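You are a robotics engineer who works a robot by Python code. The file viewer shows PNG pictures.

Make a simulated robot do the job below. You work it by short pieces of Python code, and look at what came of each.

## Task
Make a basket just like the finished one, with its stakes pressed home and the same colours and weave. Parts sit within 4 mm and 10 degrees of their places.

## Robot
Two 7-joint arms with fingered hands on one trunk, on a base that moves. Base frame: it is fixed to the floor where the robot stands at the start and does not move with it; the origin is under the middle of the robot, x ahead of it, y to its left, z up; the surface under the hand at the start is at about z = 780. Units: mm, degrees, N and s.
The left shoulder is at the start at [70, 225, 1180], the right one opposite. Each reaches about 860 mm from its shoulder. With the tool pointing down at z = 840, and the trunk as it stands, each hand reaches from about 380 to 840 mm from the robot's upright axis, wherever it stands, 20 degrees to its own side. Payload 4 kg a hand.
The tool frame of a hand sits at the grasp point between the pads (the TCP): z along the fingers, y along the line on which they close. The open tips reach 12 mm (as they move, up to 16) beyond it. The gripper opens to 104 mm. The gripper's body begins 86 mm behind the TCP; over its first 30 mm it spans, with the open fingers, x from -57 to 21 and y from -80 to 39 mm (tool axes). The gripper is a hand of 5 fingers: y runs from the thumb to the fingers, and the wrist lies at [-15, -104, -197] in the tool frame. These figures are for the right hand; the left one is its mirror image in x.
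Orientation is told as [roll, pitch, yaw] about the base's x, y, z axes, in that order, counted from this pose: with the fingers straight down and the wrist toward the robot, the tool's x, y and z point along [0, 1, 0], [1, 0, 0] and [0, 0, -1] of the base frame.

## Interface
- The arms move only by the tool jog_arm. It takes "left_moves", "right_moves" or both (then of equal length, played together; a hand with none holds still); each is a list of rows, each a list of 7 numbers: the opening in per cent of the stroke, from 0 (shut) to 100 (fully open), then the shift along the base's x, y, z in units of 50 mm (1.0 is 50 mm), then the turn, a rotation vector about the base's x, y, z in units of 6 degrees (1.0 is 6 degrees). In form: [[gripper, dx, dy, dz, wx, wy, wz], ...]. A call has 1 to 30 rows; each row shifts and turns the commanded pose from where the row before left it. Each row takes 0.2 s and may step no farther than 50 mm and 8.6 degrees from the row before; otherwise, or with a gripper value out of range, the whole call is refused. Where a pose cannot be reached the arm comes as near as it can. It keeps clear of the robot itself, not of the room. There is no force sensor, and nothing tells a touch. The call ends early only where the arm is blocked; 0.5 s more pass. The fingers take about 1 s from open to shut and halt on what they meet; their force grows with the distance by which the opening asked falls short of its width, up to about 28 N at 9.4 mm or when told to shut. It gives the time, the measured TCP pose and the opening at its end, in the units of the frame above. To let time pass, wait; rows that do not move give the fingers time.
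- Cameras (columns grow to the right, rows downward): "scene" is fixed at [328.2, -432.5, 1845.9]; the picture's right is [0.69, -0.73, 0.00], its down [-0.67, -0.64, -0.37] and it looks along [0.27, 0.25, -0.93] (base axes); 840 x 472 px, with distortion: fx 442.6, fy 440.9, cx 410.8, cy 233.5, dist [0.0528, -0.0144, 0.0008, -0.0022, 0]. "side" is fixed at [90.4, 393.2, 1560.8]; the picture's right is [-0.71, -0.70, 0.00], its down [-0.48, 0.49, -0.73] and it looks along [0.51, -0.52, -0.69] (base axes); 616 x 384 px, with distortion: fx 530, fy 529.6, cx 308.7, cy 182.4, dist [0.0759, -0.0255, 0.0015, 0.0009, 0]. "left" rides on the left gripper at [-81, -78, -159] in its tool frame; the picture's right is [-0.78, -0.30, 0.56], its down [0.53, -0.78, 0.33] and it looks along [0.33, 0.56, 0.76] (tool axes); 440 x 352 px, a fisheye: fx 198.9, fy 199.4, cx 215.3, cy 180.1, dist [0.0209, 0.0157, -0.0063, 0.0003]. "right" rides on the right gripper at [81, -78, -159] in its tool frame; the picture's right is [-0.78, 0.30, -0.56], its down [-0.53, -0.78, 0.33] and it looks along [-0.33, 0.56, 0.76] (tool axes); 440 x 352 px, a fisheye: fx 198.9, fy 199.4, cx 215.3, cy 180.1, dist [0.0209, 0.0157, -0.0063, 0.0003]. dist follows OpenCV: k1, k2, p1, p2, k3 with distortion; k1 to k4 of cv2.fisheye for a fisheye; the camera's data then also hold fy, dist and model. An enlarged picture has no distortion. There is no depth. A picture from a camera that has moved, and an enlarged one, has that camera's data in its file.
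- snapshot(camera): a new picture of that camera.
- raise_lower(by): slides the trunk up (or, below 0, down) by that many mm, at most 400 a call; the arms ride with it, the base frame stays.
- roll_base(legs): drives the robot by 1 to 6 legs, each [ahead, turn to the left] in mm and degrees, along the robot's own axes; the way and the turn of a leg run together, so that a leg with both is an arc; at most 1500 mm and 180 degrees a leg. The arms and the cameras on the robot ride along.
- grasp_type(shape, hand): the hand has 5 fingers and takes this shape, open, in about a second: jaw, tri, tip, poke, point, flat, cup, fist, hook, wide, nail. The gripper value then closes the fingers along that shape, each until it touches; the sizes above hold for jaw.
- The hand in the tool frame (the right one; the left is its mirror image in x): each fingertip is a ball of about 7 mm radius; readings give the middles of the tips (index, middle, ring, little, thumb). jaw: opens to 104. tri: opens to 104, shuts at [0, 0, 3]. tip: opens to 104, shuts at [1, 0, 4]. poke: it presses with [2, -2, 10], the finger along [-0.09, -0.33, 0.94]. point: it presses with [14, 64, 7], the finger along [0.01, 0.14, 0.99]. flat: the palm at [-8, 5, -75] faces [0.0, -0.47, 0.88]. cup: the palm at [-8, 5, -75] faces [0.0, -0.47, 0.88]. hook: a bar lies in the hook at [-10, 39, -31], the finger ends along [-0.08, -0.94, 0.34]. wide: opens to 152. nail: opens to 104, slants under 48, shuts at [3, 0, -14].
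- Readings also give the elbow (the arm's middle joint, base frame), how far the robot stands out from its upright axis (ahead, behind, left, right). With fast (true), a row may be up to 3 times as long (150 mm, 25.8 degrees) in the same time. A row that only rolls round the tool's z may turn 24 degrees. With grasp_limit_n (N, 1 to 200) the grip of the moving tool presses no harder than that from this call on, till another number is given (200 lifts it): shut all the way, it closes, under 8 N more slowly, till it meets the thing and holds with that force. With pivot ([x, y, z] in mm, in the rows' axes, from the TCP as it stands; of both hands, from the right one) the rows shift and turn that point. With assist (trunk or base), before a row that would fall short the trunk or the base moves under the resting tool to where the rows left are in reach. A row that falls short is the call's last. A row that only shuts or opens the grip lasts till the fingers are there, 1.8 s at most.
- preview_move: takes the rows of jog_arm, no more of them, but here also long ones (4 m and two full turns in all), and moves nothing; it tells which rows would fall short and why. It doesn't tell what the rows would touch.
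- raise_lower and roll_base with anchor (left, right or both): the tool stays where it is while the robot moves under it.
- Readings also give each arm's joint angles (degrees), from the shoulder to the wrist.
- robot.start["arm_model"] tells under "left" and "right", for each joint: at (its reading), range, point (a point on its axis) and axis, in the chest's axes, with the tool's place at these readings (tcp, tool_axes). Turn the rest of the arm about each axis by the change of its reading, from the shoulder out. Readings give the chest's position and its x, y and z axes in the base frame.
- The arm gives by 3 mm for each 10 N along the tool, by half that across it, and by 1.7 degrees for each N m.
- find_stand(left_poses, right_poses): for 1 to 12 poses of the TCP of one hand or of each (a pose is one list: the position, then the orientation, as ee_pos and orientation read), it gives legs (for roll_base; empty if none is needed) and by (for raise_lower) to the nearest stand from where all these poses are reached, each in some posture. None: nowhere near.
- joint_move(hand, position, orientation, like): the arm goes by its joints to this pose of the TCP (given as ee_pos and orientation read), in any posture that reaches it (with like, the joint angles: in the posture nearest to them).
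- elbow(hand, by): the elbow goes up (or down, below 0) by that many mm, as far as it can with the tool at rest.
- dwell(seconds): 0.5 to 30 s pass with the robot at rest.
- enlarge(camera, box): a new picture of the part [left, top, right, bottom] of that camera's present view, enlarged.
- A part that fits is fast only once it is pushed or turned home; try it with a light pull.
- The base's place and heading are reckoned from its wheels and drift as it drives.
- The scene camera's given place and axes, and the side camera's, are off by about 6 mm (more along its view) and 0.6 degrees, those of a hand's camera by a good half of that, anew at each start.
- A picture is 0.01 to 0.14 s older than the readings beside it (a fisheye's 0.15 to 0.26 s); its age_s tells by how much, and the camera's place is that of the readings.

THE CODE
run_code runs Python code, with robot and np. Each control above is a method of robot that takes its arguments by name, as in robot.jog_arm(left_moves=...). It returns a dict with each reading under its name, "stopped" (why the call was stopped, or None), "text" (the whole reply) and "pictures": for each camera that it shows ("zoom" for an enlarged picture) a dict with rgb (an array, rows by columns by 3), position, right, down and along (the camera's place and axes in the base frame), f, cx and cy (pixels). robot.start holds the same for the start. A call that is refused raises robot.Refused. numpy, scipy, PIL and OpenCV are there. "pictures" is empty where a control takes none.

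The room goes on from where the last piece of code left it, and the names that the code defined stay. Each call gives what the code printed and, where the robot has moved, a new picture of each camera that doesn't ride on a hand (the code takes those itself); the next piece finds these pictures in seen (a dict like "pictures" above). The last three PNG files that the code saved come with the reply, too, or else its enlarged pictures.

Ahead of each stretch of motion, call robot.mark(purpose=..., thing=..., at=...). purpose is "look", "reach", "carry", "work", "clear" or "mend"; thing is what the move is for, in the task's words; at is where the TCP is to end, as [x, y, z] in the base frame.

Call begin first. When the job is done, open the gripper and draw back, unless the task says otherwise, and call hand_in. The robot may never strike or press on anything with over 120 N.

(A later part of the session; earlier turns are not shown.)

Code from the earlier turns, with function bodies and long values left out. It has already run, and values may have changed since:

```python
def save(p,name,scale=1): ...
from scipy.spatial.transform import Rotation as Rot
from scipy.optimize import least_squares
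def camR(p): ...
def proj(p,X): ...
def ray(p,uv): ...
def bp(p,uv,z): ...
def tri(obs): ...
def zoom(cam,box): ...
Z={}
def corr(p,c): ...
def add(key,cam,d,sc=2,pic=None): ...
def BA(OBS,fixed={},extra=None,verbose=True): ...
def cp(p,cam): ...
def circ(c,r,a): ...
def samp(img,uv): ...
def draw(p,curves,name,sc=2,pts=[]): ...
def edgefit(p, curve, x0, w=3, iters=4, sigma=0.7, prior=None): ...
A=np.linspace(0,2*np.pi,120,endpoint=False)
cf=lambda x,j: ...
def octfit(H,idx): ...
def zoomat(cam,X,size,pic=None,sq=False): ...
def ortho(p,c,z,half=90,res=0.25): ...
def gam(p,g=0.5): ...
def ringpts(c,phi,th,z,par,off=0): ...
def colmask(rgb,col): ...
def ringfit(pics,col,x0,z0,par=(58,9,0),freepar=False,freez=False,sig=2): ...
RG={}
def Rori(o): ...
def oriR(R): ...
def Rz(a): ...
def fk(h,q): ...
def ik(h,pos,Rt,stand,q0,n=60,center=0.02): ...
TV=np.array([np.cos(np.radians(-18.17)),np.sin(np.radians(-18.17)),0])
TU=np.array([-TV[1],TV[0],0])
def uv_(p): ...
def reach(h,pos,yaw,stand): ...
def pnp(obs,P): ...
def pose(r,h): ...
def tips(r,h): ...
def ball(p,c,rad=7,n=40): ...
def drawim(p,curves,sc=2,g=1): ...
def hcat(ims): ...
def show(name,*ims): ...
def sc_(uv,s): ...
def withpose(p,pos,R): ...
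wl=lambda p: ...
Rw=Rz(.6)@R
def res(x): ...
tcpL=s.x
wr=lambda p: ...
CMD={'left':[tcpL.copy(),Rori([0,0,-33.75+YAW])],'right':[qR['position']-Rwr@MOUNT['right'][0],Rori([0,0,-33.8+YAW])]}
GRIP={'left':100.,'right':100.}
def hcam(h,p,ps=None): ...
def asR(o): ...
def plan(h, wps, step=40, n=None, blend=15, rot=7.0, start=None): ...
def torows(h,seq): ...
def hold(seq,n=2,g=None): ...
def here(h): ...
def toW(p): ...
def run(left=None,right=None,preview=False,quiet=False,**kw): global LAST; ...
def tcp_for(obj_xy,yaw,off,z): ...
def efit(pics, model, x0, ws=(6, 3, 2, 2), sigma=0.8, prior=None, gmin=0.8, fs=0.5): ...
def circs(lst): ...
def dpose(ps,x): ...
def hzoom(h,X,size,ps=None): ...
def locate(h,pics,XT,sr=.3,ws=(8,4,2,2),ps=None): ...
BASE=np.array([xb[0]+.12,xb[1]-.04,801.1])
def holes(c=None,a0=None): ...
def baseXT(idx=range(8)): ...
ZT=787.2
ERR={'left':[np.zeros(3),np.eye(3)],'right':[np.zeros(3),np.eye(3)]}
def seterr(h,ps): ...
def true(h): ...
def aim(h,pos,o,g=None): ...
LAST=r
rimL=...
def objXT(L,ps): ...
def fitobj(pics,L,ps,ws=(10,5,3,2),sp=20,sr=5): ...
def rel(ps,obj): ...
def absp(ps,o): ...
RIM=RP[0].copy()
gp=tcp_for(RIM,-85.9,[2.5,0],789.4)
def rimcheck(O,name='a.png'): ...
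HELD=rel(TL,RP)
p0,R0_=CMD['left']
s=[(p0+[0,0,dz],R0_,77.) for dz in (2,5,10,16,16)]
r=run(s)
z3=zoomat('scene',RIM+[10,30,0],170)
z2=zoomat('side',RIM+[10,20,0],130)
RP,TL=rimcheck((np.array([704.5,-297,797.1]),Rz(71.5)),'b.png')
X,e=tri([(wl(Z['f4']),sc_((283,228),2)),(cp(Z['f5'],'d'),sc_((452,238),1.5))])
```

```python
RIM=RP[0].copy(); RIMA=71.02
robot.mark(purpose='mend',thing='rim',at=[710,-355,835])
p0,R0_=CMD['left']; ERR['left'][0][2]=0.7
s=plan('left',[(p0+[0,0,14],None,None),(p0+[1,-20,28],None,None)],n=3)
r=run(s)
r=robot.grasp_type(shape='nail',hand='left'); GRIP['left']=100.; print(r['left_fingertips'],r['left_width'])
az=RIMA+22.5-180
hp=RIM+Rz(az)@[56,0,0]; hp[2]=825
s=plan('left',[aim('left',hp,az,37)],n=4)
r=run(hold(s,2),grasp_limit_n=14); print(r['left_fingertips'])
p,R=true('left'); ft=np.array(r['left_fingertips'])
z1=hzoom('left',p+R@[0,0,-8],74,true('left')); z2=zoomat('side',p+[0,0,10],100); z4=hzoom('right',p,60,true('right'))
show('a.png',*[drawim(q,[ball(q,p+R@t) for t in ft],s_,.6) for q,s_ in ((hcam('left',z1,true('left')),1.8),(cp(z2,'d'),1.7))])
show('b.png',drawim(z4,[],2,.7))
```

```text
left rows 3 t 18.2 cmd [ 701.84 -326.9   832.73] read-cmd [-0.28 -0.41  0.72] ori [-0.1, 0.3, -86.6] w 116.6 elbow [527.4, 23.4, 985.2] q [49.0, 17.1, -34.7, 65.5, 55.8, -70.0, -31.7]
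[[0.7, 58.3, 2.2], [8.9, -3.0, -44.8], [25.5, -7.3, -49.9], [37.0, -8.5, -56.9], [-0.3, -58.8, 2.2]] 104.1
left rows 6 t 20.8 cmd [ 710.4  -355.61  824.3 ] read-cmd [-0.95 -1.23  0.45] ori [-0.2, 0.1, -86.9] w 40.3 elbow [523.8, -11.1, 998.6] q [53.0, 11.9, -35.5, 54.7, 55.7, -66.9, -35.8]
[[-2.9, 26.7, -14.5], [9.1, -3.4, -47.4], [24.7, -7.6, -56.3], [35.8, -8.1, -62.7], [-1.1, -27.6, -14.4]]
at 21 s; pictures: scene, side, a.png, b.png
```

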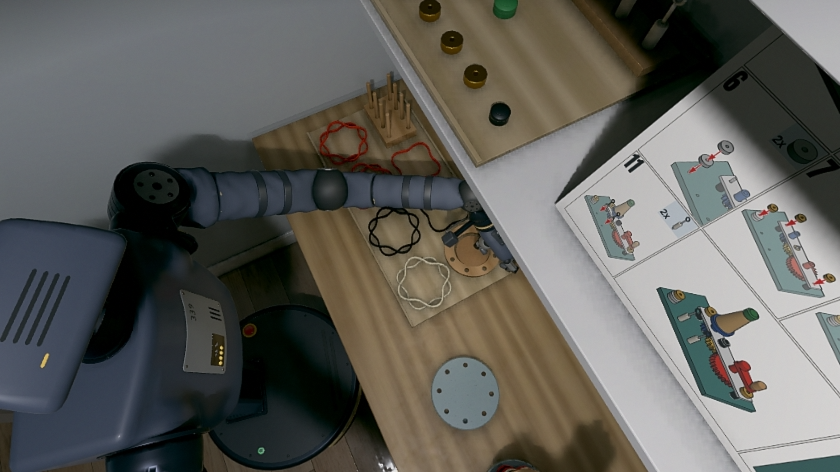

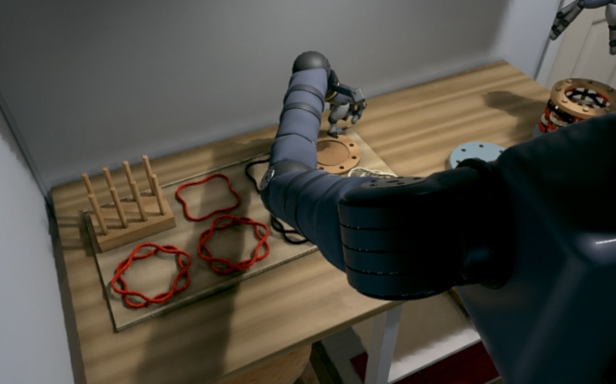

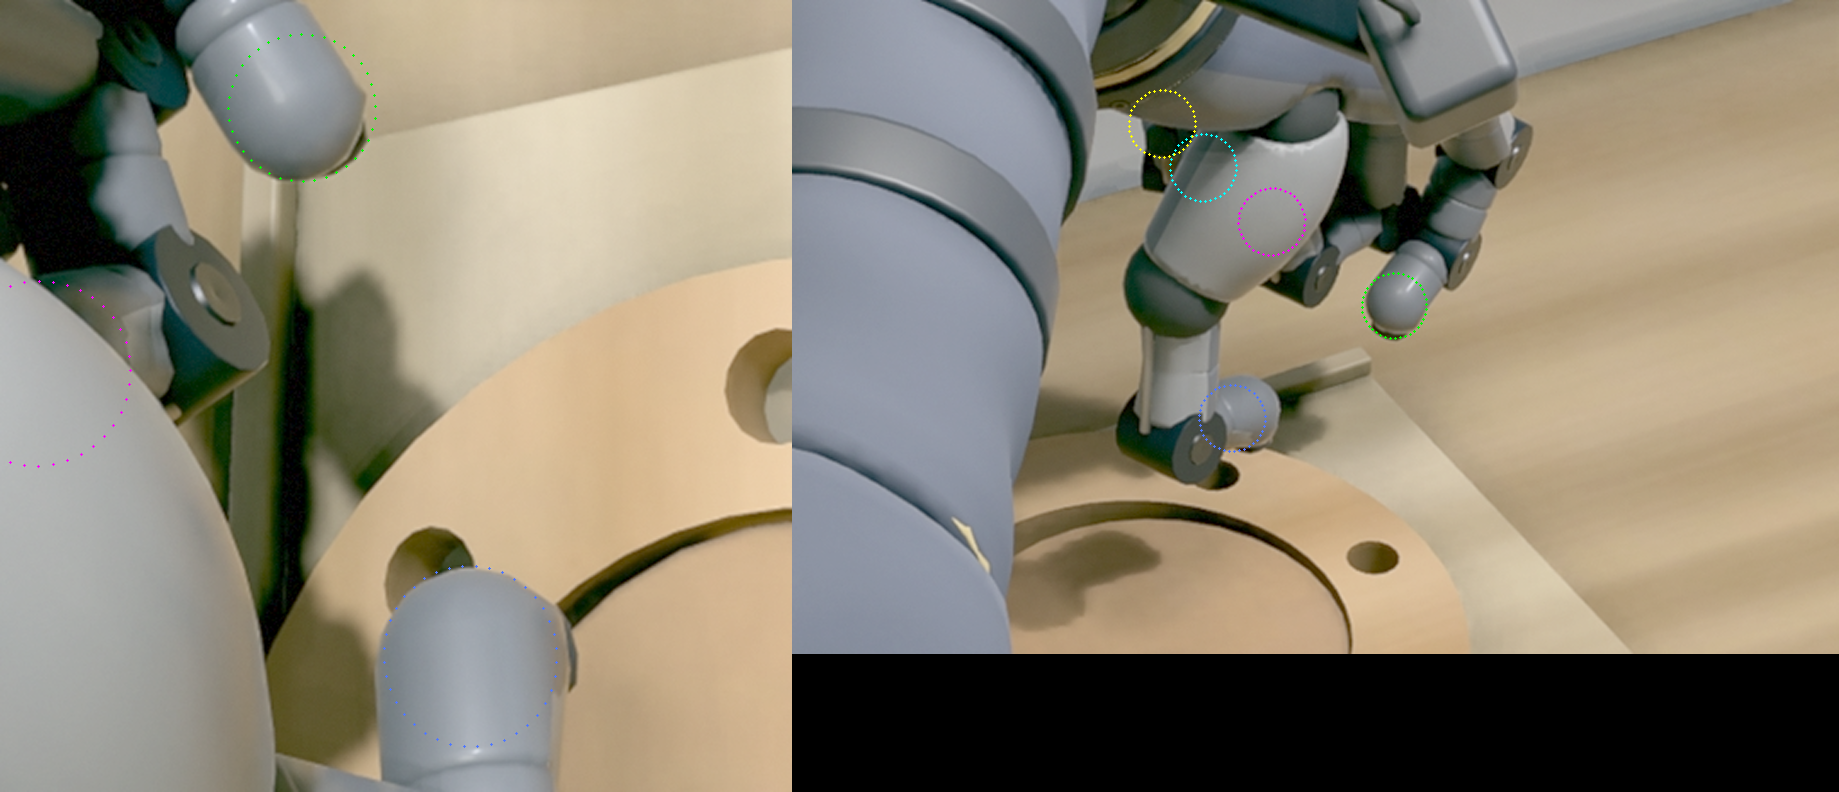

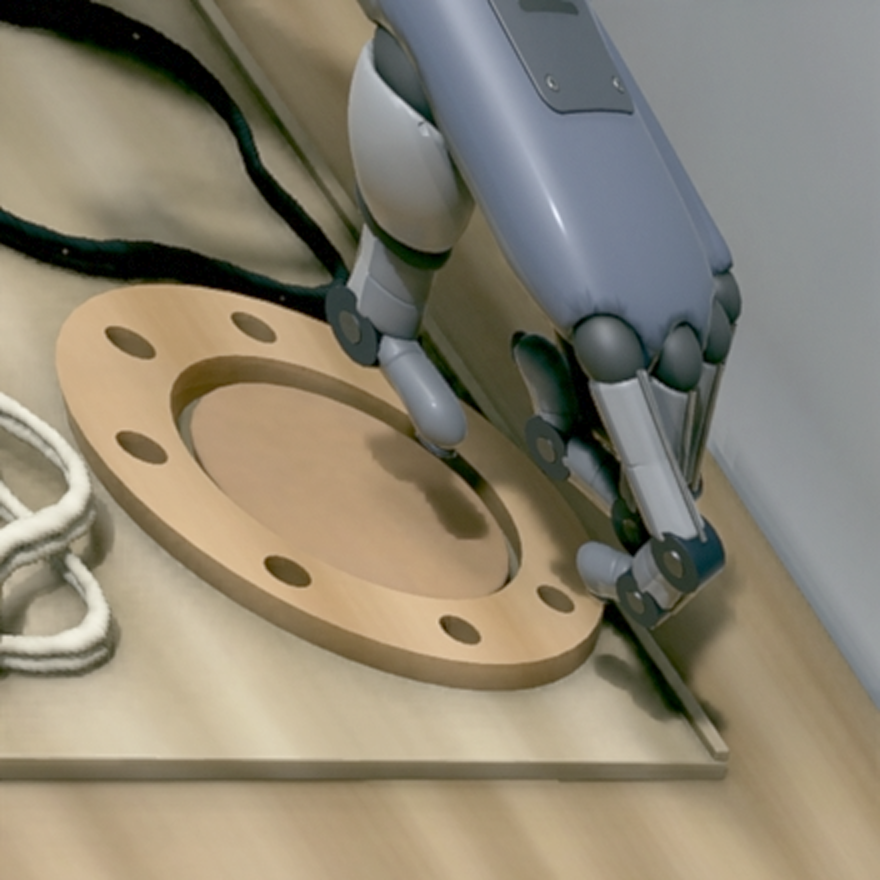

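```python
RP,TL=rimcheck((RIM,Rz(RIMA)),'b.png'); seterr('left',TL); RIM=RP[0].copy()
hp=RIM+Rz(az)@[55.8,0,0]+asR(az)@[2,0,0]; hp[2]=787.0
robot.mark(purpose='mend',thing='rim',at=list(hp))
s=plan('left',[aim('left',hp,az,37)],n=4)
s=s+[(s[-1][0],s[-1][1],0.)]*2
r=run(s,grasp_limit_n=14); print(r['left_fingertips'])
r=robot.dwell(seconds=.5); LAST=r; print(r['left_fingertips'],r['left_width'])
RP,TL=rimcheck((RIM,Rz(RIMA)),'a.png')
p,R=TL; z4=hzoom('right',p,60,true('right')); z1=hzoom('left',p+R@[0,0,-8],74,TL)
show('b.png',drawim(z4,[],1.8,.7),drawim(z1,[],1.8,.7))
```

```text
obj delta [-0.18  0.09  0.2   0.05 -0.01  0.  ] med 0.28 789
left true-cmd [-1.31 -0.18  1.04  0.19 -0.05  0.05] med 0.25 519
tips z [839.75 872.73 881.6  887.96 839.85] r [84.51 55.07 55.68 60.9  30.19]
in tool [  1.03 -57.56  28.27] world [ 706.34 -298.17  797.28] [ 0.   -0.05 71.02]
left rows 6 t 24.8 cmd [ 713.07 -353.57  785.96] read-cmd [ 0.16 -1.73  1.1 ] ori [0.1, -0.1, -87.0] w 20.8 elbow [518.9, -16.1, 991.9] q [51.5, 10.6, -35.2, 49.1, 56.2, -62.2, -40.8]
[[-2.6, 18.4, -14.7], [8.9, -3.0, -53.6], [24.7, -5.2, -62.0], [37.0, -6.5, -67.6], [-3.5, -15.5, -15.7]]
[[-3.6, 18.2, -14.0], [8.9, -2.9, -56.8], [24.5, -4.3, -64.1], [36.5, -5.3, -68.7], [-3.5, -15.5, -15.7]] 20.2
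obj delta [ 0.05  1.07 -0.01  0.05 -0.1  -2.05] med 0.3 725
left true-cmd [ 0.21  0.07  1.51  0.1  -0.15  0.21] med 0.29 487
tips z [801.49 844.27 851.6  856.22 803.13] r [74.89 55.06 59.17 64.84 41.19]
in tool [ -3.26 -56.7   -9.9 ] world [ 706.38 -297.11  797.27] [-0.08 -0.08 68.97]
at 25 s; pictures: scene, side, a.png, b.png
```

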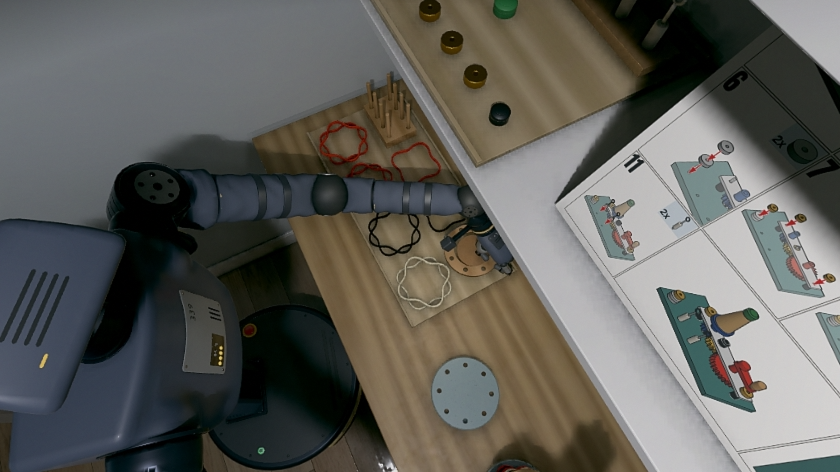

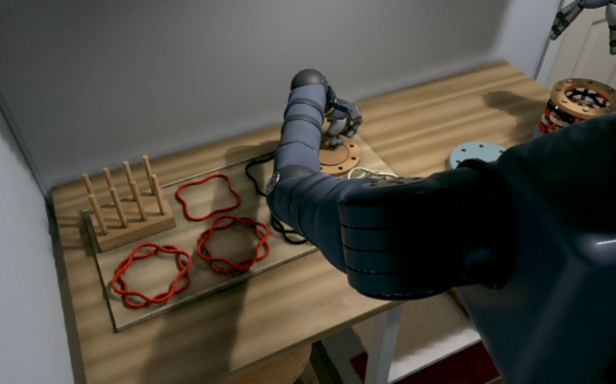

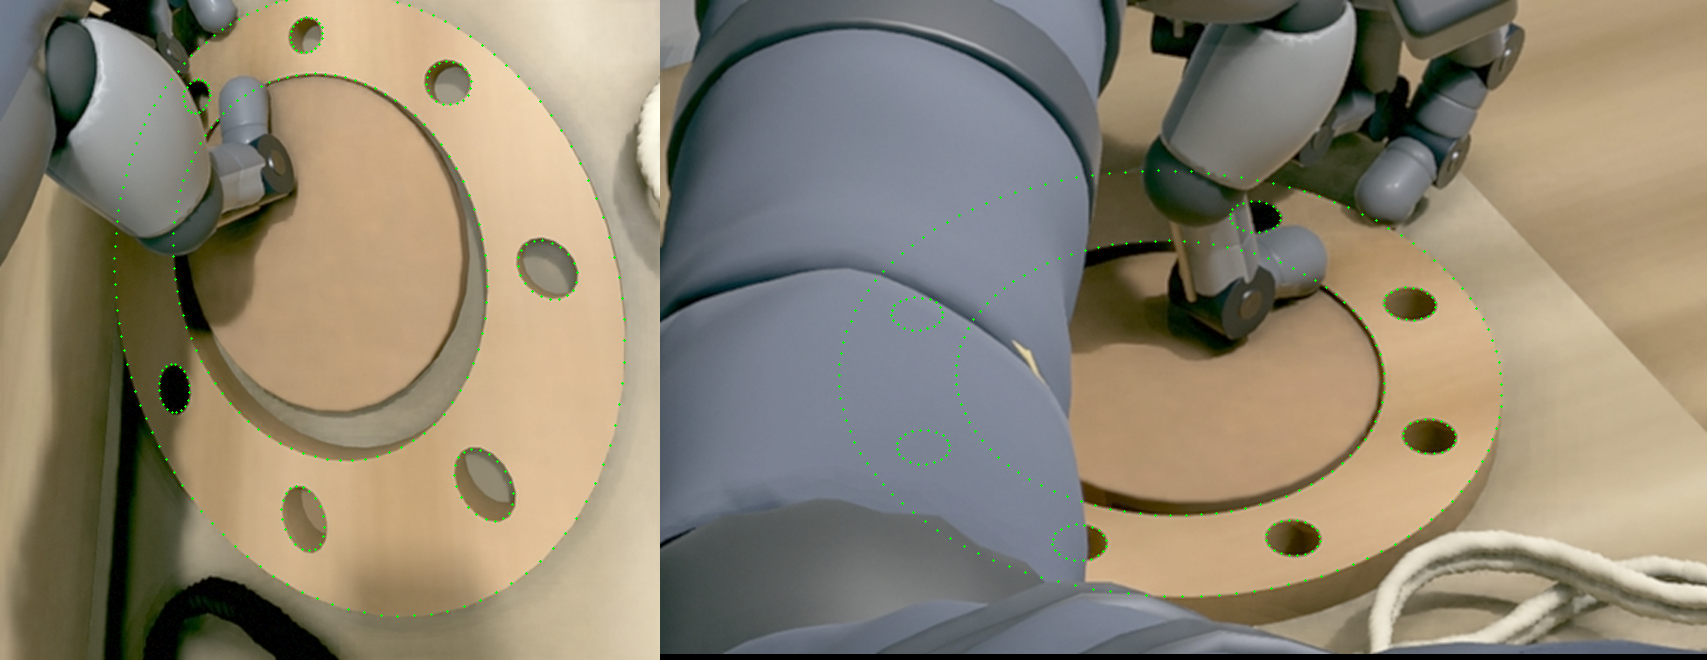

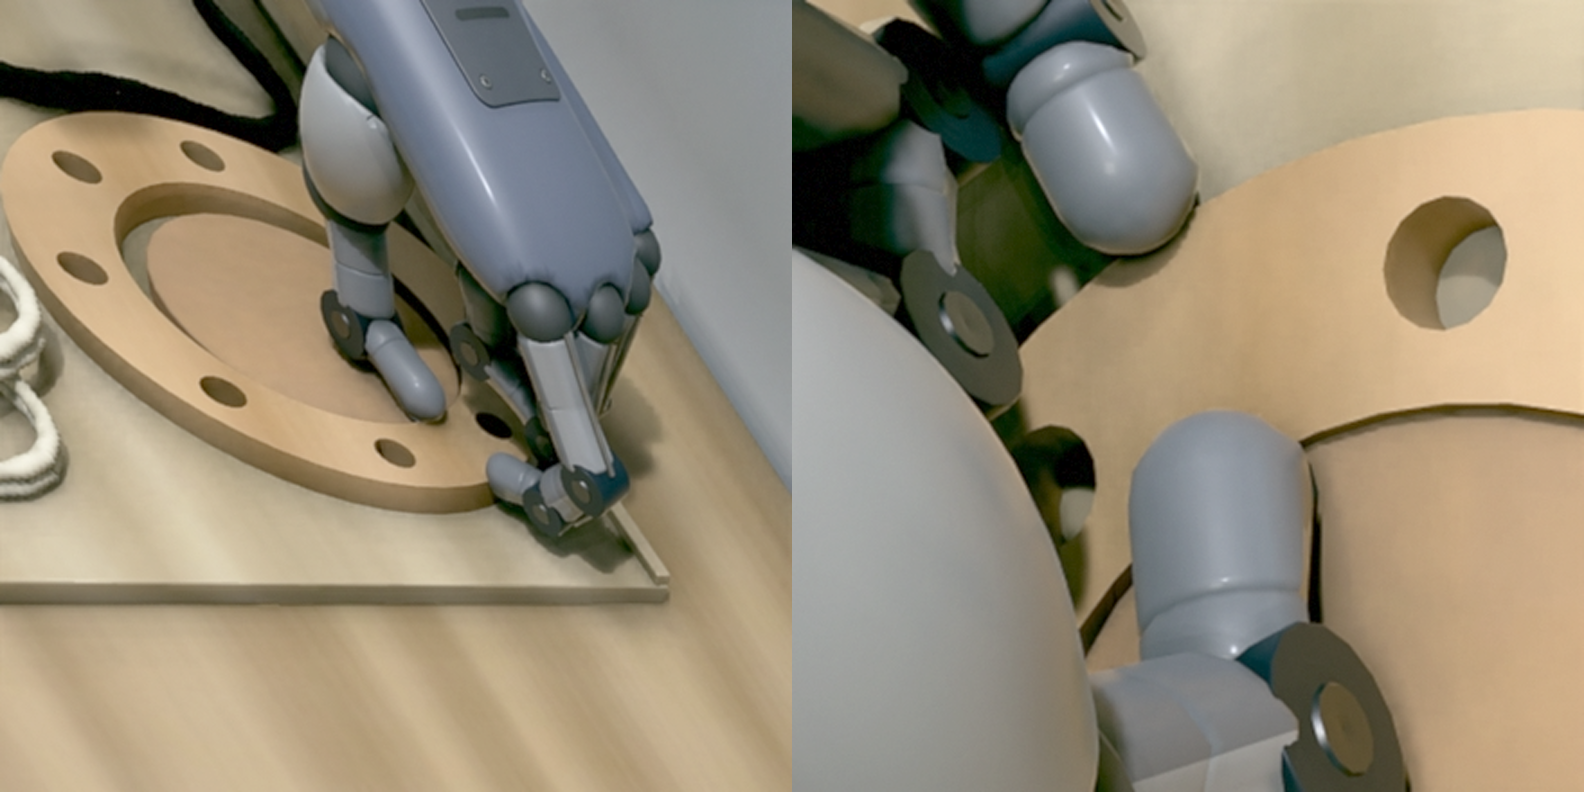

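```python
HELD=rel(TL,RP)
p0,R0_=CMD['left']
robot.mark(purpose='carry',thing='rim',at=list(p0+[0,0,22]))
s=[(p0+[0,0,dz],R0_,0.) for dz in (3,8,15,22,22)]
r=run(s); print(r['left_fingertips'])
RP,TL=rimcheck(absp(true('left'),HELD))
p,R=TL; z4=hzoom('right',RP[0],60,true('right'))
show('b.png',drawim(z4,[],1.8,.7))
```

```text
left rows 5 t 26.6 cmd [ 713.07 -353.57  807.96] read-cmd [-0.04 -1.03 -0.5 ] ori [0.0, -0.1, -86.9] w 18.3 elbow [521.5, -12.1, 996.9] q [51.9, 11.7, -35.1, 52.8, 55.8, -64.8, -38.1]
[[-3.0, 15.7, -13.4], [8.9, -2.0, -57.7], [25.8, -5.2, -64.9], [37.1, -5.2, -70.4], [-3.1, -15.2, -14.5]]
obj delta [ 4.26  1.14 -4.5  -3.22  6.02 -1.61] med 0.78 411
left true-cmd [-1.06 -0.1  -0.52  0.2  -0.53  0.19] med 0.55 325
tips z [820.82 865.21 872.55 878.14 821.9 ] r [73.32 55.99 57.66 63.23 42.51]
in tool [  1.01 -57.51  -6.98] world [ 709.29 -296.21  814.4 ] [ 4.45  5.11 67.4 ]
at 27 s; pictures: scene, side, a.png, b.png
```

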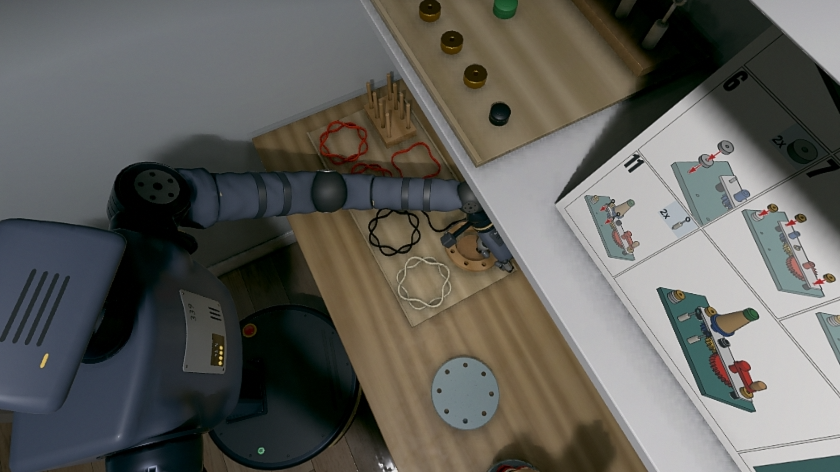

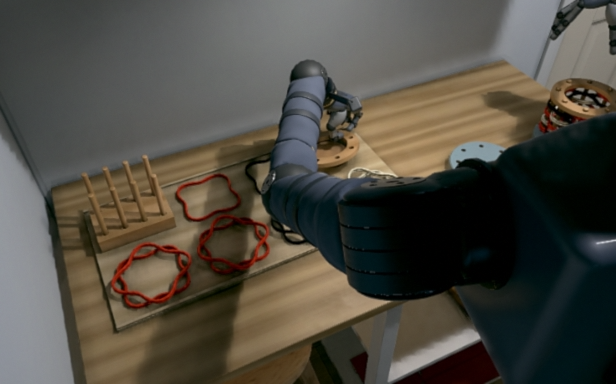

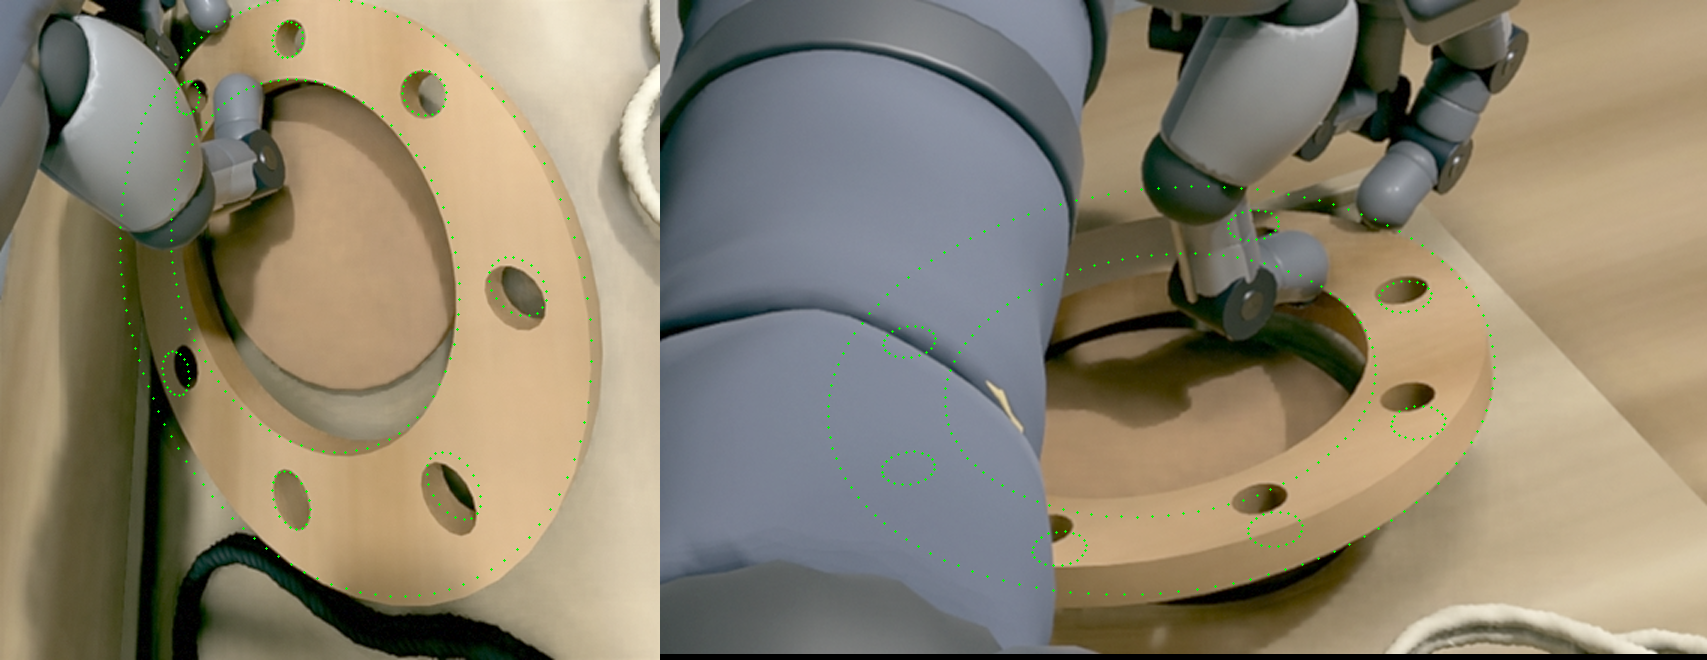

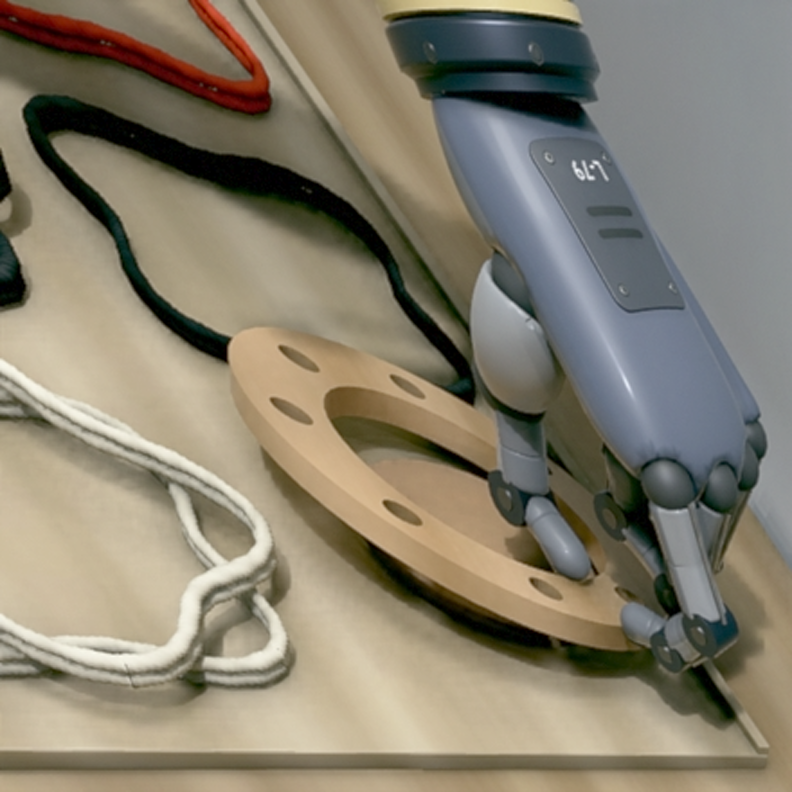

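```python
O=absp(true('left'),HELD)
best=None
O2=(O[0]+[-1,0,-4],Rot.from_rotvec(np.radians(15)*asR(az)@[0,-1,0]).as_matrix()@O[1])
RP,TL=rimcheck(O2)
Xb=objXT(circs([((0,0,-10),71,72)]),RP)[0]; print('lowest',Xb[Xb[:,2].argmin()],uv_(Xb[Xb[:,2].argmin()]),'tilt',np.degrees(np.arccos(RP[1][2,2])))
```

```text
obj delta [ 0.02 -0.86  1.71  0.08 -0.93  1.26] med 0.64 418
left true-cmd [ 0.35  1.95 -0.23  0.13 -0.39  0.27] med 0.37 280
tips z [821.13 865.48 872.77 878.34 822.19] r [69.65 53.8  57.82 64.61 38.78]
in tool [ -5.82 -53.9   -9.  ] world [ 704.04 -298.21  816.62] [12.88  5.7  70.71]
lowest [ 770.22 -292.28  789.67] [-37.52 822.96] tilt 14.06176513896327
at 27 s; pictures: a.png
```

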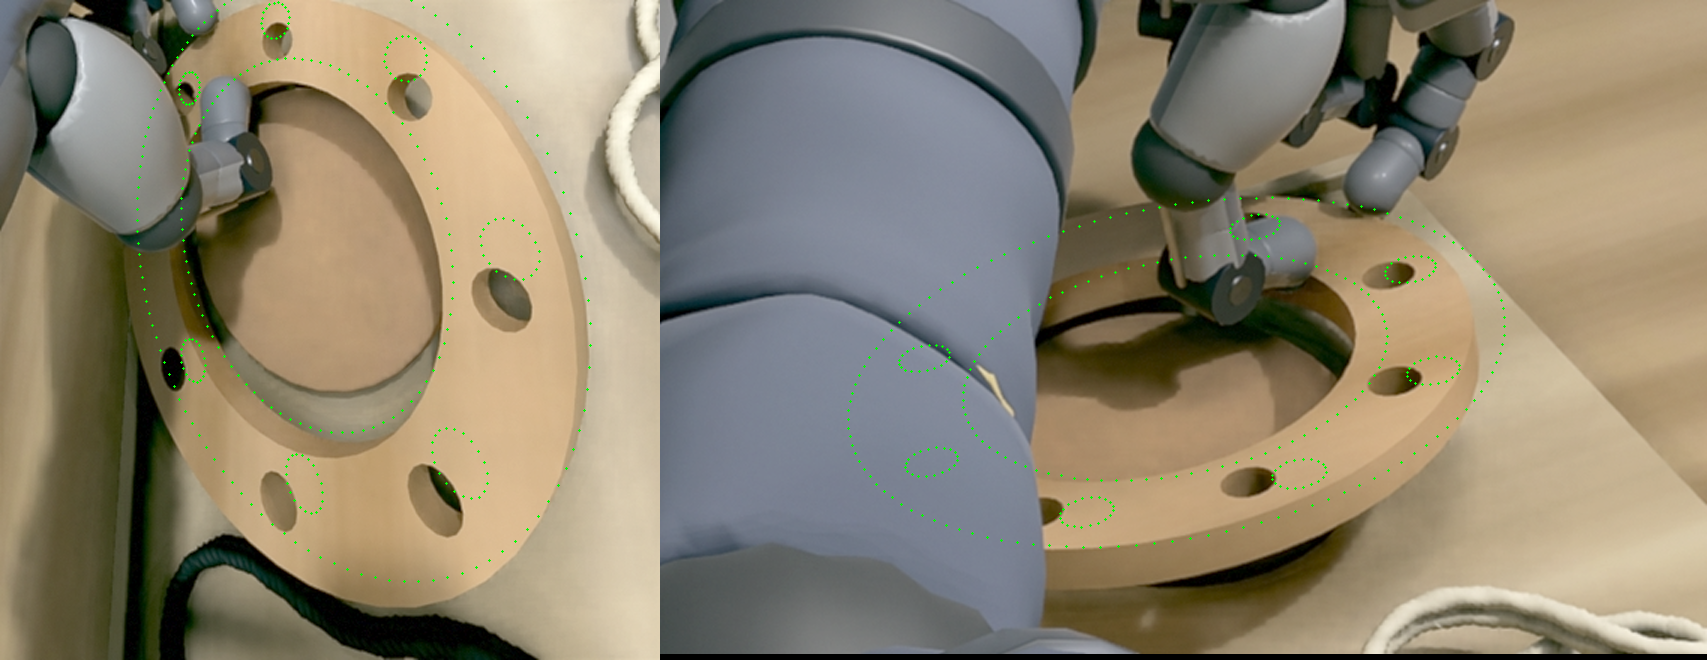

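```python
z1=hzoom('left',O2[0],160,true('left')); z2=zoomat('side',O2[0],100)
hl=lambda i: np.array([58.1*np.cos(np.radians(-45*i)),58.1*np.sin(np.radians(-45*i)),0])
ob=[(hcam('left',z1,true('left')),sc_(uv,1.5),i) for uv,i in (((185,92),3),((277,40),4),((410,97),5),((502,298),6),((435,498),7),((279,501),0),((173,369),1))]+[(cp(z2,'d'),sc_(uv,1.7),i) for uv,i in (((730,275),4),((735,380),5),((588,482),6))]
def res(x):
    o=dpose(O2,x); return np.concatenate([proj(q,o[0]+o[1]@hl(i))[0]-uv for q,uv,i in ob])
s=least_squares(res,np.zeros(6)); print(s.x,np.abs(s.fun).max())
RP,TL=rimcheck(dpose(O2,s.x))
Xb=objXT(circs([((0,0,-10),71,72)]),RP)[0]; print('lowest',Xb[Xb[:,2].argmin()],uv_(Xb[Xb[:,2].argmin()]),'tilt',np.degrees(np.arccos(RP[1][2,2])))
```

```text
[ 4.81  1.69  1.29 -1.84 -2.5  -2.82] 4.472693768797136
obj delta [ 0.8   1.08 -0.68  0.3   1.45 -0.05] med 0.35 591
left true-cmd [ 0.68  1.09 -1.78  0.14 -0.09  0.13] med 0.47 404
tips z [819.58 863.88 871.09 876.6  820.66] r [73.77 56.76 58.94 64.76 42.9 ]
in tool [ -0.47 -58.03  -9.39] world [ 709.64 -294.59  815.51] [12.16  7.16 66.5 ]
lowest [ 775.75 -288.02  788.54] [-31.75 826.88] tilt 14.081855600448943
at 27 s; pictures: a.png
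```

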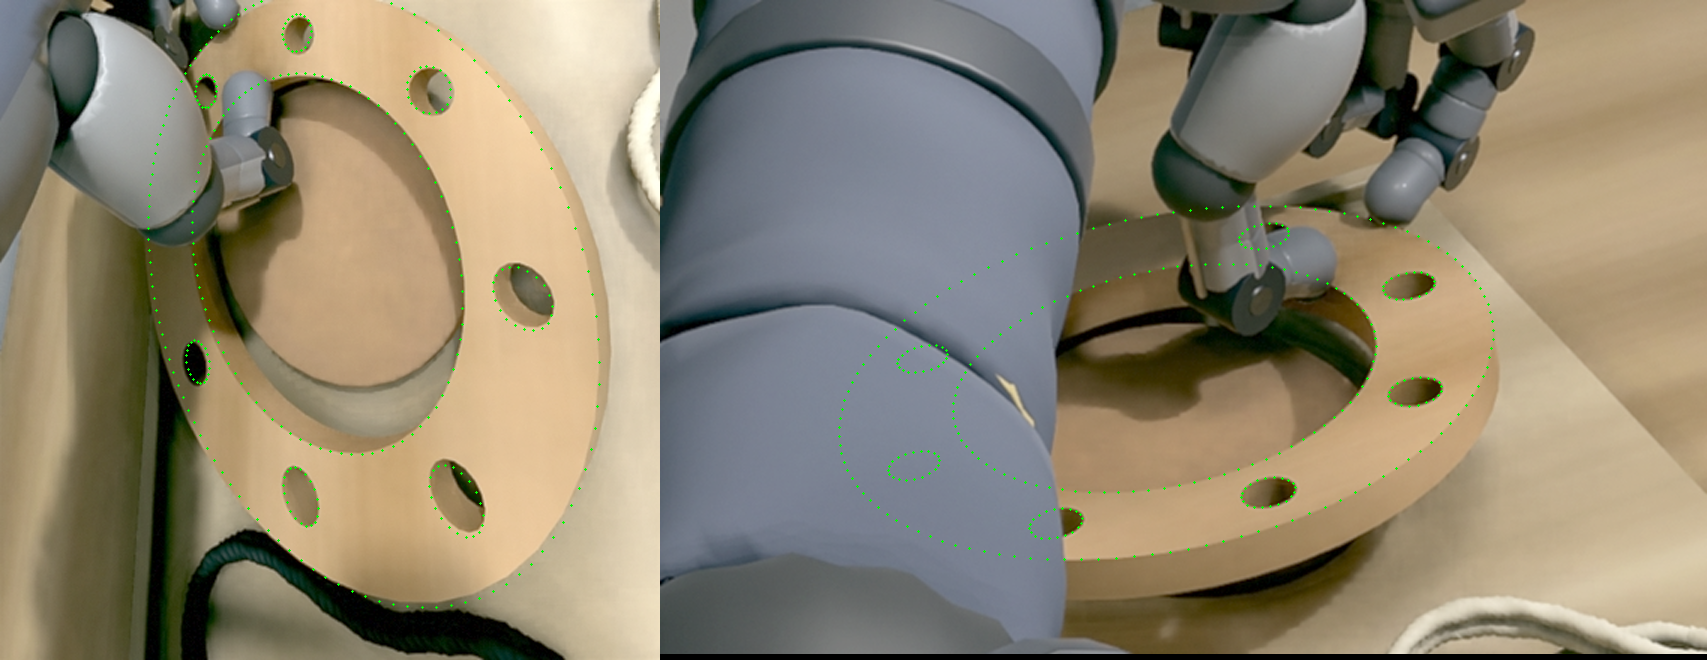

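```python
seterr('left',(CMD['left'][0]+[0,.5,0],CMD['left'][1]))
p0,R0_=CMD['left']
def W(u,v,z): return u*TU+v*TV+[0,0,z]
cen=W(-246,738,0); yf=-62
pf=tcp_for(cen,yf,[-1,-58],781.6)
wps=[(p0+[0,0,7],None,None),(p0+[0,0,7]-118*TU-4*TV,None,None),(pf+[0,0,24],yf,None),(pf,yf,None)]
s=plan('left',wps,step=20,blend=5); print(len(s),[ (uv_(x[0]).round(0).tolist(),round(x[0][2])) for x in s])
print(run(s,preview=True)['text'])
print(reach('left',pf,yf,(88,-57,-33.15,1180)))
```

```text
13 [([-115.0, 788.0], 812), ([-127.0, 787.0], 815), ([-146.0, 787.0], 815), ([-166.0, 786.0], 815), ([-186.0, 785.0], 815), ([-206.0, 785.0], 815), ([-226.0, 784.0], 815), ([-243.0, 783.0], 813), ([-258.0, 782.0], 810), ([-273.0, 781.0], 808), ([-285.0, 781.0], 801), ([-285.0, 781.0], 788), ([-285.0, 781.0], 782)]
left hand would fall short: row 12 (row 12: the arm is stretched; short by 5.0 mm and 0.0 degrees; the last pose is in reach with the trunk moved by -50.0 mm; with assist the robot looks for a place from which the rows are in reach)
left fingertips at the last pose, as now bent (base frame): [[652.0, -534.0, 796.0], [655.0, -512.0, 840.0], [668.0, -502.0, 847.0], [678.0, -496.0, 852.0], [638.0, -505.0, 797.0]]
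648
at 27 s; pictures: scene, side
```

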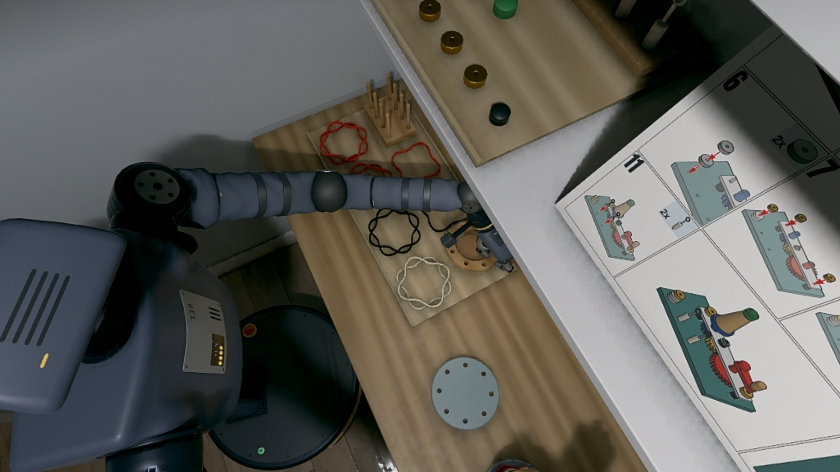

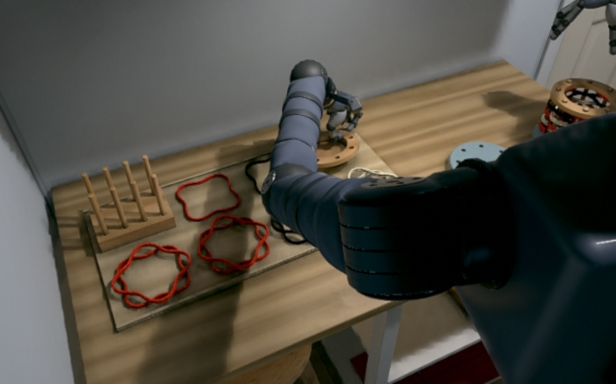

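```python
cen=W(-243,712,0); yf=-62
pf=tcp_for(cen,yf,[-1,-58],781.8)
wps=[(p0+[0,0,7],None,None),(p0+[0,0,7]-118*TU-4*TV,None,None),(pf+[0,0,24],yf,None)]
s=plan('left',wps,step=20,blend=4)
s+=plan('left',[(pf,yf,None)],n=4,start=s[-1])
t=run(s,preview=True)['text']; print(t[:200])
if 'short' not in t:
    robot.mark(purpose='carry',thing='rim',at=list(pf))
    r=run(hold(s,1)); print(r['left_fingertips'])
    z3=zoomat('scene',cen+[30,60,790],220); z4=hzoom('right',cen+[0,0,790],100,true('right'))
    show('a.png',drawim(z3,[],1.2),drawim(z4,[],1.5))
```

```text
every row is in reach
left fingertips at the last pose, as now bent (base frame): [[628.0, -523.0, 797.0], [631.0, -501.0, 841.0], [644.0, -491.0, 848.0], [654.0, -485.0, 853.0], [614.0, -494.0, 798.0
left rows 17 t 30.4 cmd [ 628.83 -503.65  781.8 ] read-cmd [ 0.94 -1.95 -0.85] ori [0.2, 0.0, -62.5] w 0.1 elbow [488.0, -123.1, 1052.8] q [66.4, -6.6, -78.6, 33.3, 55.1, -42.1, 16.7]
[[-4.9, 2.5, -14.1], [8.1, -2.8, -58.0], [25.0, -6.7, -64.2], [35.7, -6.8, -69.7], [-1.7, -5.7, -15.3]]
at 30 s; pictures: scene, side, a.png
```

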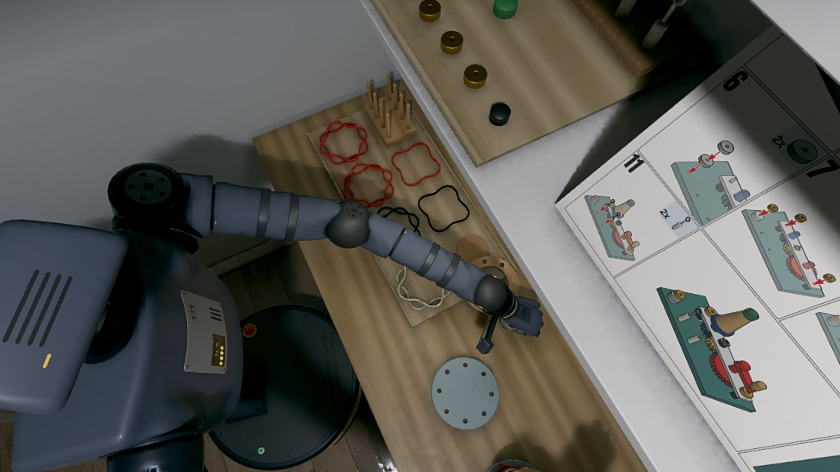

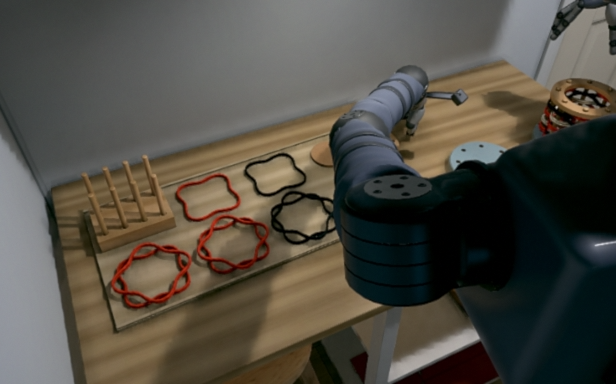

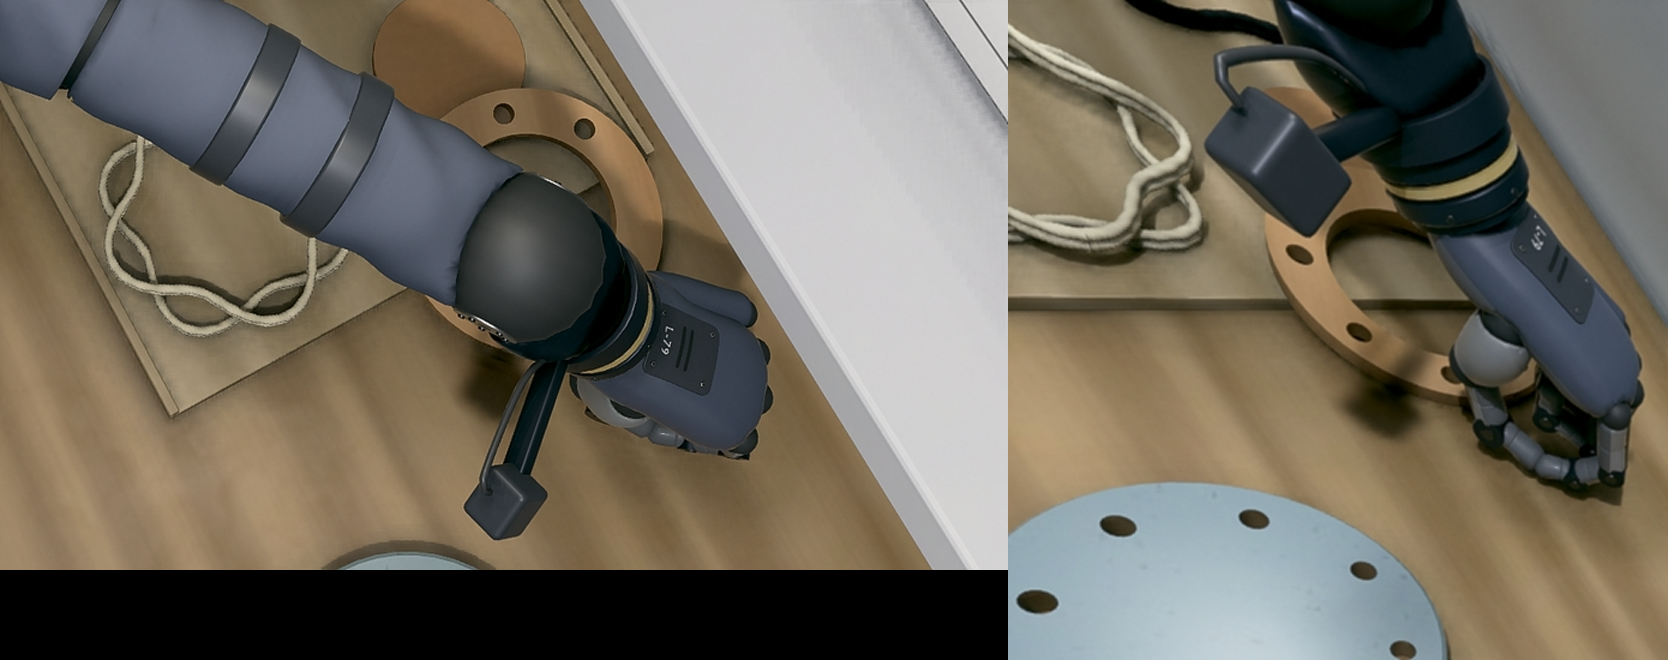

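```python
q3=cp(z3,'s'); q4=hcam('right',z4,true('right'))
print(bp(q3,sc_([(503,113),(584,128)],1.2),803), bp(q4,sc_([(1299-1008,254),(1358-1008,331),(1451-1008,375)],1.5),796))
ob=[(q3,sc_((503,113),1.2),0),(q3,sc_((584,128),1.2),1)]+[(q4,sc_(uv,1.5),i) for uv,i in (((291,254),6),((350,331),5),((443,375),4))]
O2=(np.array([665,-390,797.]),Rz(66))
s=least_squares(res,np.zeros(6)); print(s.x,np.abs(s.fun).max()); O2=dpose(O2,s.x)
z1=hzoom('left',O2[0],200,true('left')); z3=zoomat('scene',O2[0]+[10,30,0],140); z4=hzoom('right',O2[0],74,true('right'))
pics=[cp(z3,'s'),hcam('right',z4,true('right'))]
RP=fitobj(pics,rimL,O2); print(RP[0],uv_(RP[0]),Rot.from_matrix(RP[1]).as_euler('xyz',degrees=True))
Xb=objXT(circs([((0,0,-10),71,72)]),RP)[0]; print('lowest',Xb[Xb[:,2].argmin()],'highest',Xb[Xb[:,2].argmax()])
z2=zoomat('side',[700,-300,794],100); pp=[pics[0],cp(z2,'d')]
c=bp(q3,sc_((449,62),1.2),794)[0]
x,e,n=efit(pp,lambda x,j:(pp[j],*circs([([x[0],x[1],794],42,120)])),c[:2],(6,3,2)); print('disc',x,e,n); DISC=np.r_[x,794]
show('a.png',*[drawim(q,[objXT(rimL,RP)[0],circ(DISC,42,A)],s_,.7) for q,s_ in ((hcam('left',z1,true('left')),1.5),(pics[0],1.3))])
```

```text
[[ 700.01 -341.83  803.  ]
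 [ 723.53 -379.03  803.  ]] [[ 621.54 -353.55  796.  ]
 [ 608.35 -401.01  796.  ]
 [ 629.58 -440.44  796.  ]]
[  1.71   0.59   1.02   6.69  -2.15 -10.48] 0.3163170031228333
obj delta [-0.21 -0.66  0.69  0.05 -0.23  0.19] med 0.29 394
[ 666.51 -390.08  798.71] [-162.78  754.91] [ 1.24 -7.05 55.64]
lowest [ 638.04 -453.15  779.94] highest [ 695.99 -324.73  797.63]
disc [ 706.75 -300.3 ] 0.4 130
at 30 s; pictures: a.png
```

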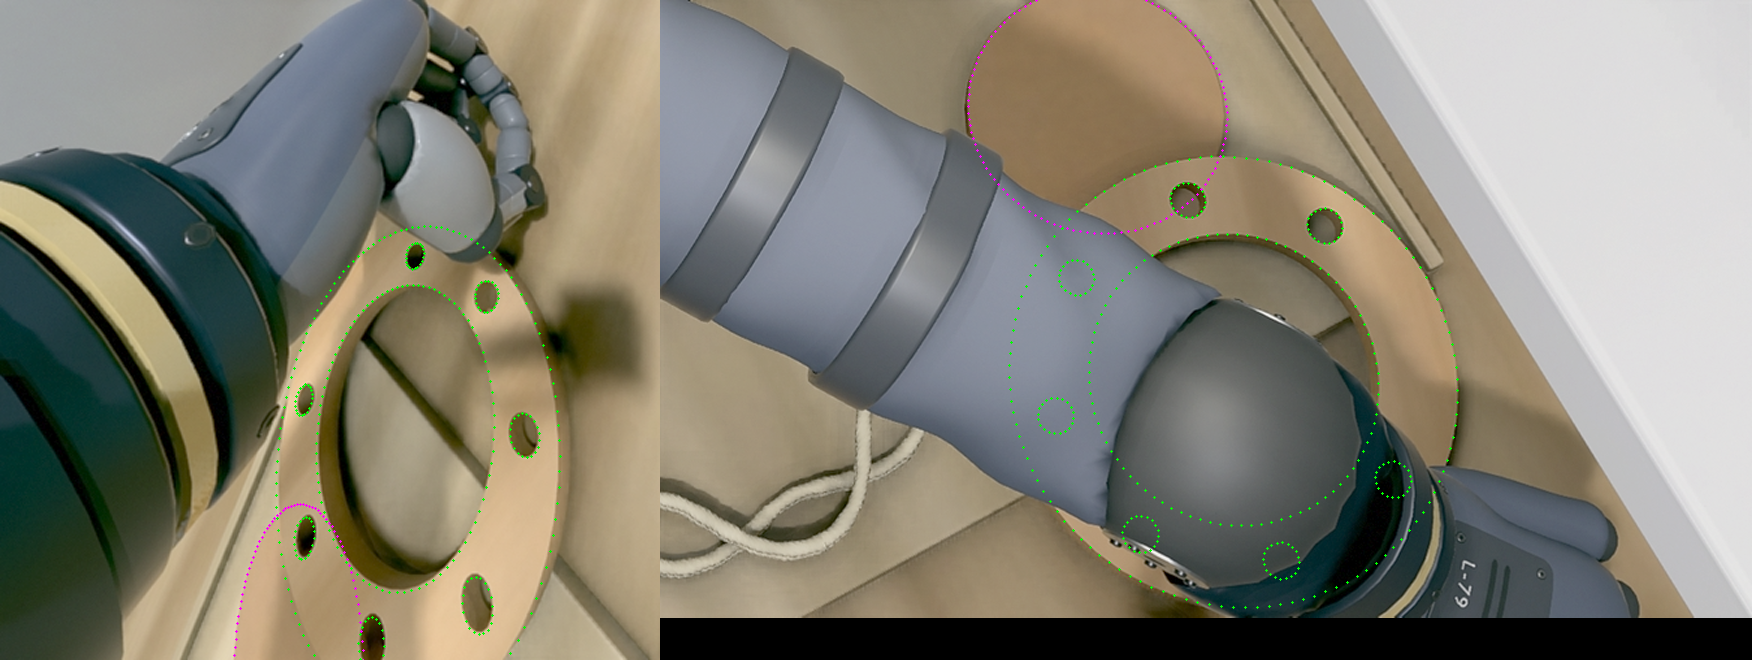

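```python
def bandgrasp(O,azl,near,rad=57.5,depth=4.5,tipz=4.0):
    # azl: the band's direction in the part's frame; near: thumb outside, fingers inside
    Rt=O[1]@Rori([0,0,azl+(180 if near else 0)]); return O[0]+O[1]@(Rz(azl)@[rad,0,0]+[0,0,-depth+tipz]),Rt
gp,gR=bandgrasp(RP,67.5,True); print(gp,oriR(gR))
hp=gp+[0,0,36]; p0=CMD['left'][0]
robot.mark(purpose='mend',thing='rim',at=list(hp))
s=plan('left',[(p0+[0,0,42],None,None),aim('left',hp,gR)],step=35,blend=12)
r=run(s)
r=robot.grasp_type(shape='tri',hand='left'); GRIP['left']=100.; print(r['left_fingertips'],r['left_width'])
s=plan('left',[aim('left',gp+[0,0,26],gR,42)],n=3)
r=run(hold(s,2)); print(r['left_fingertips'])
p,R=true('left'); ft=np.array(r['left_fingertips'])
z1=hzoom('left',RP[0],150,true('left')); z5=hzoom('left',BASE,100,true('left')); z2=zoomat('side',p+[0,0,10],110); z4=hzoom('right',p+[0,0,20],74,true('right'))
TL=locate('left',[z1,z5],[objXT(rimL,RP),baseXT()],ws=(12,8,4,2)); p,R=TL
show('a.png',*[drawim(q,[objXT(rimL,RP)[0]]+[ball(q,p+R@t) for t in ft],s_,.6) for q,s_ in ((hcam('left',z1,TL),1.5),(cp(z2,'d'),1.2),(hcam('right',z4,true('right')),1.1))])
```

```text
[ 634.94 -342.13  802.05] [  6.05   3.83 -56.58]
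left rows 8 t 32.4 cmd [ 634.94 -342.63  838.05] read-cmd [-0.01 -2.22 -0.5 ] ori [5.9, 3.6, -57.1] w 0.1 elbow [578.6, 36.6, 1070.5] q [68.9, 25.9, -83.7, 86.3, 44.8, -63.1, 41.9]
[[-7.9, 53.4, 4.0], [9.5, 56.8, 4.7], [25.0, -7.4, -59.4], [35.4, -8.6, -62.6], [-0.7, -55.8, 2.9]] 98.2
left rows 5 t 34.8 cmd [ 634.94 -342.63  828.05] read-cmd [ 0.77 -0.01 -0.3 ] ori [5.9, 3.7, -57.1] w 43.5 elbow [574.5, 36.1, 1069.2] q [68.0, 25.7, -83.9, 85.4, 44.2, -62.1, 41.8]
[[-8.1, 26.2, 3.2], [9.0, 27.0, 2.6], [25.0, -7.0, -55.7], [36.2, -8.5, -62.3], [0.3, -26.9, 1.7]]
left true-cmd [-0.77  0.36  0.55 -0.29 -0.49  0.12] med 0.21 404
at 35 s; pictures: scene, side, a.png
```

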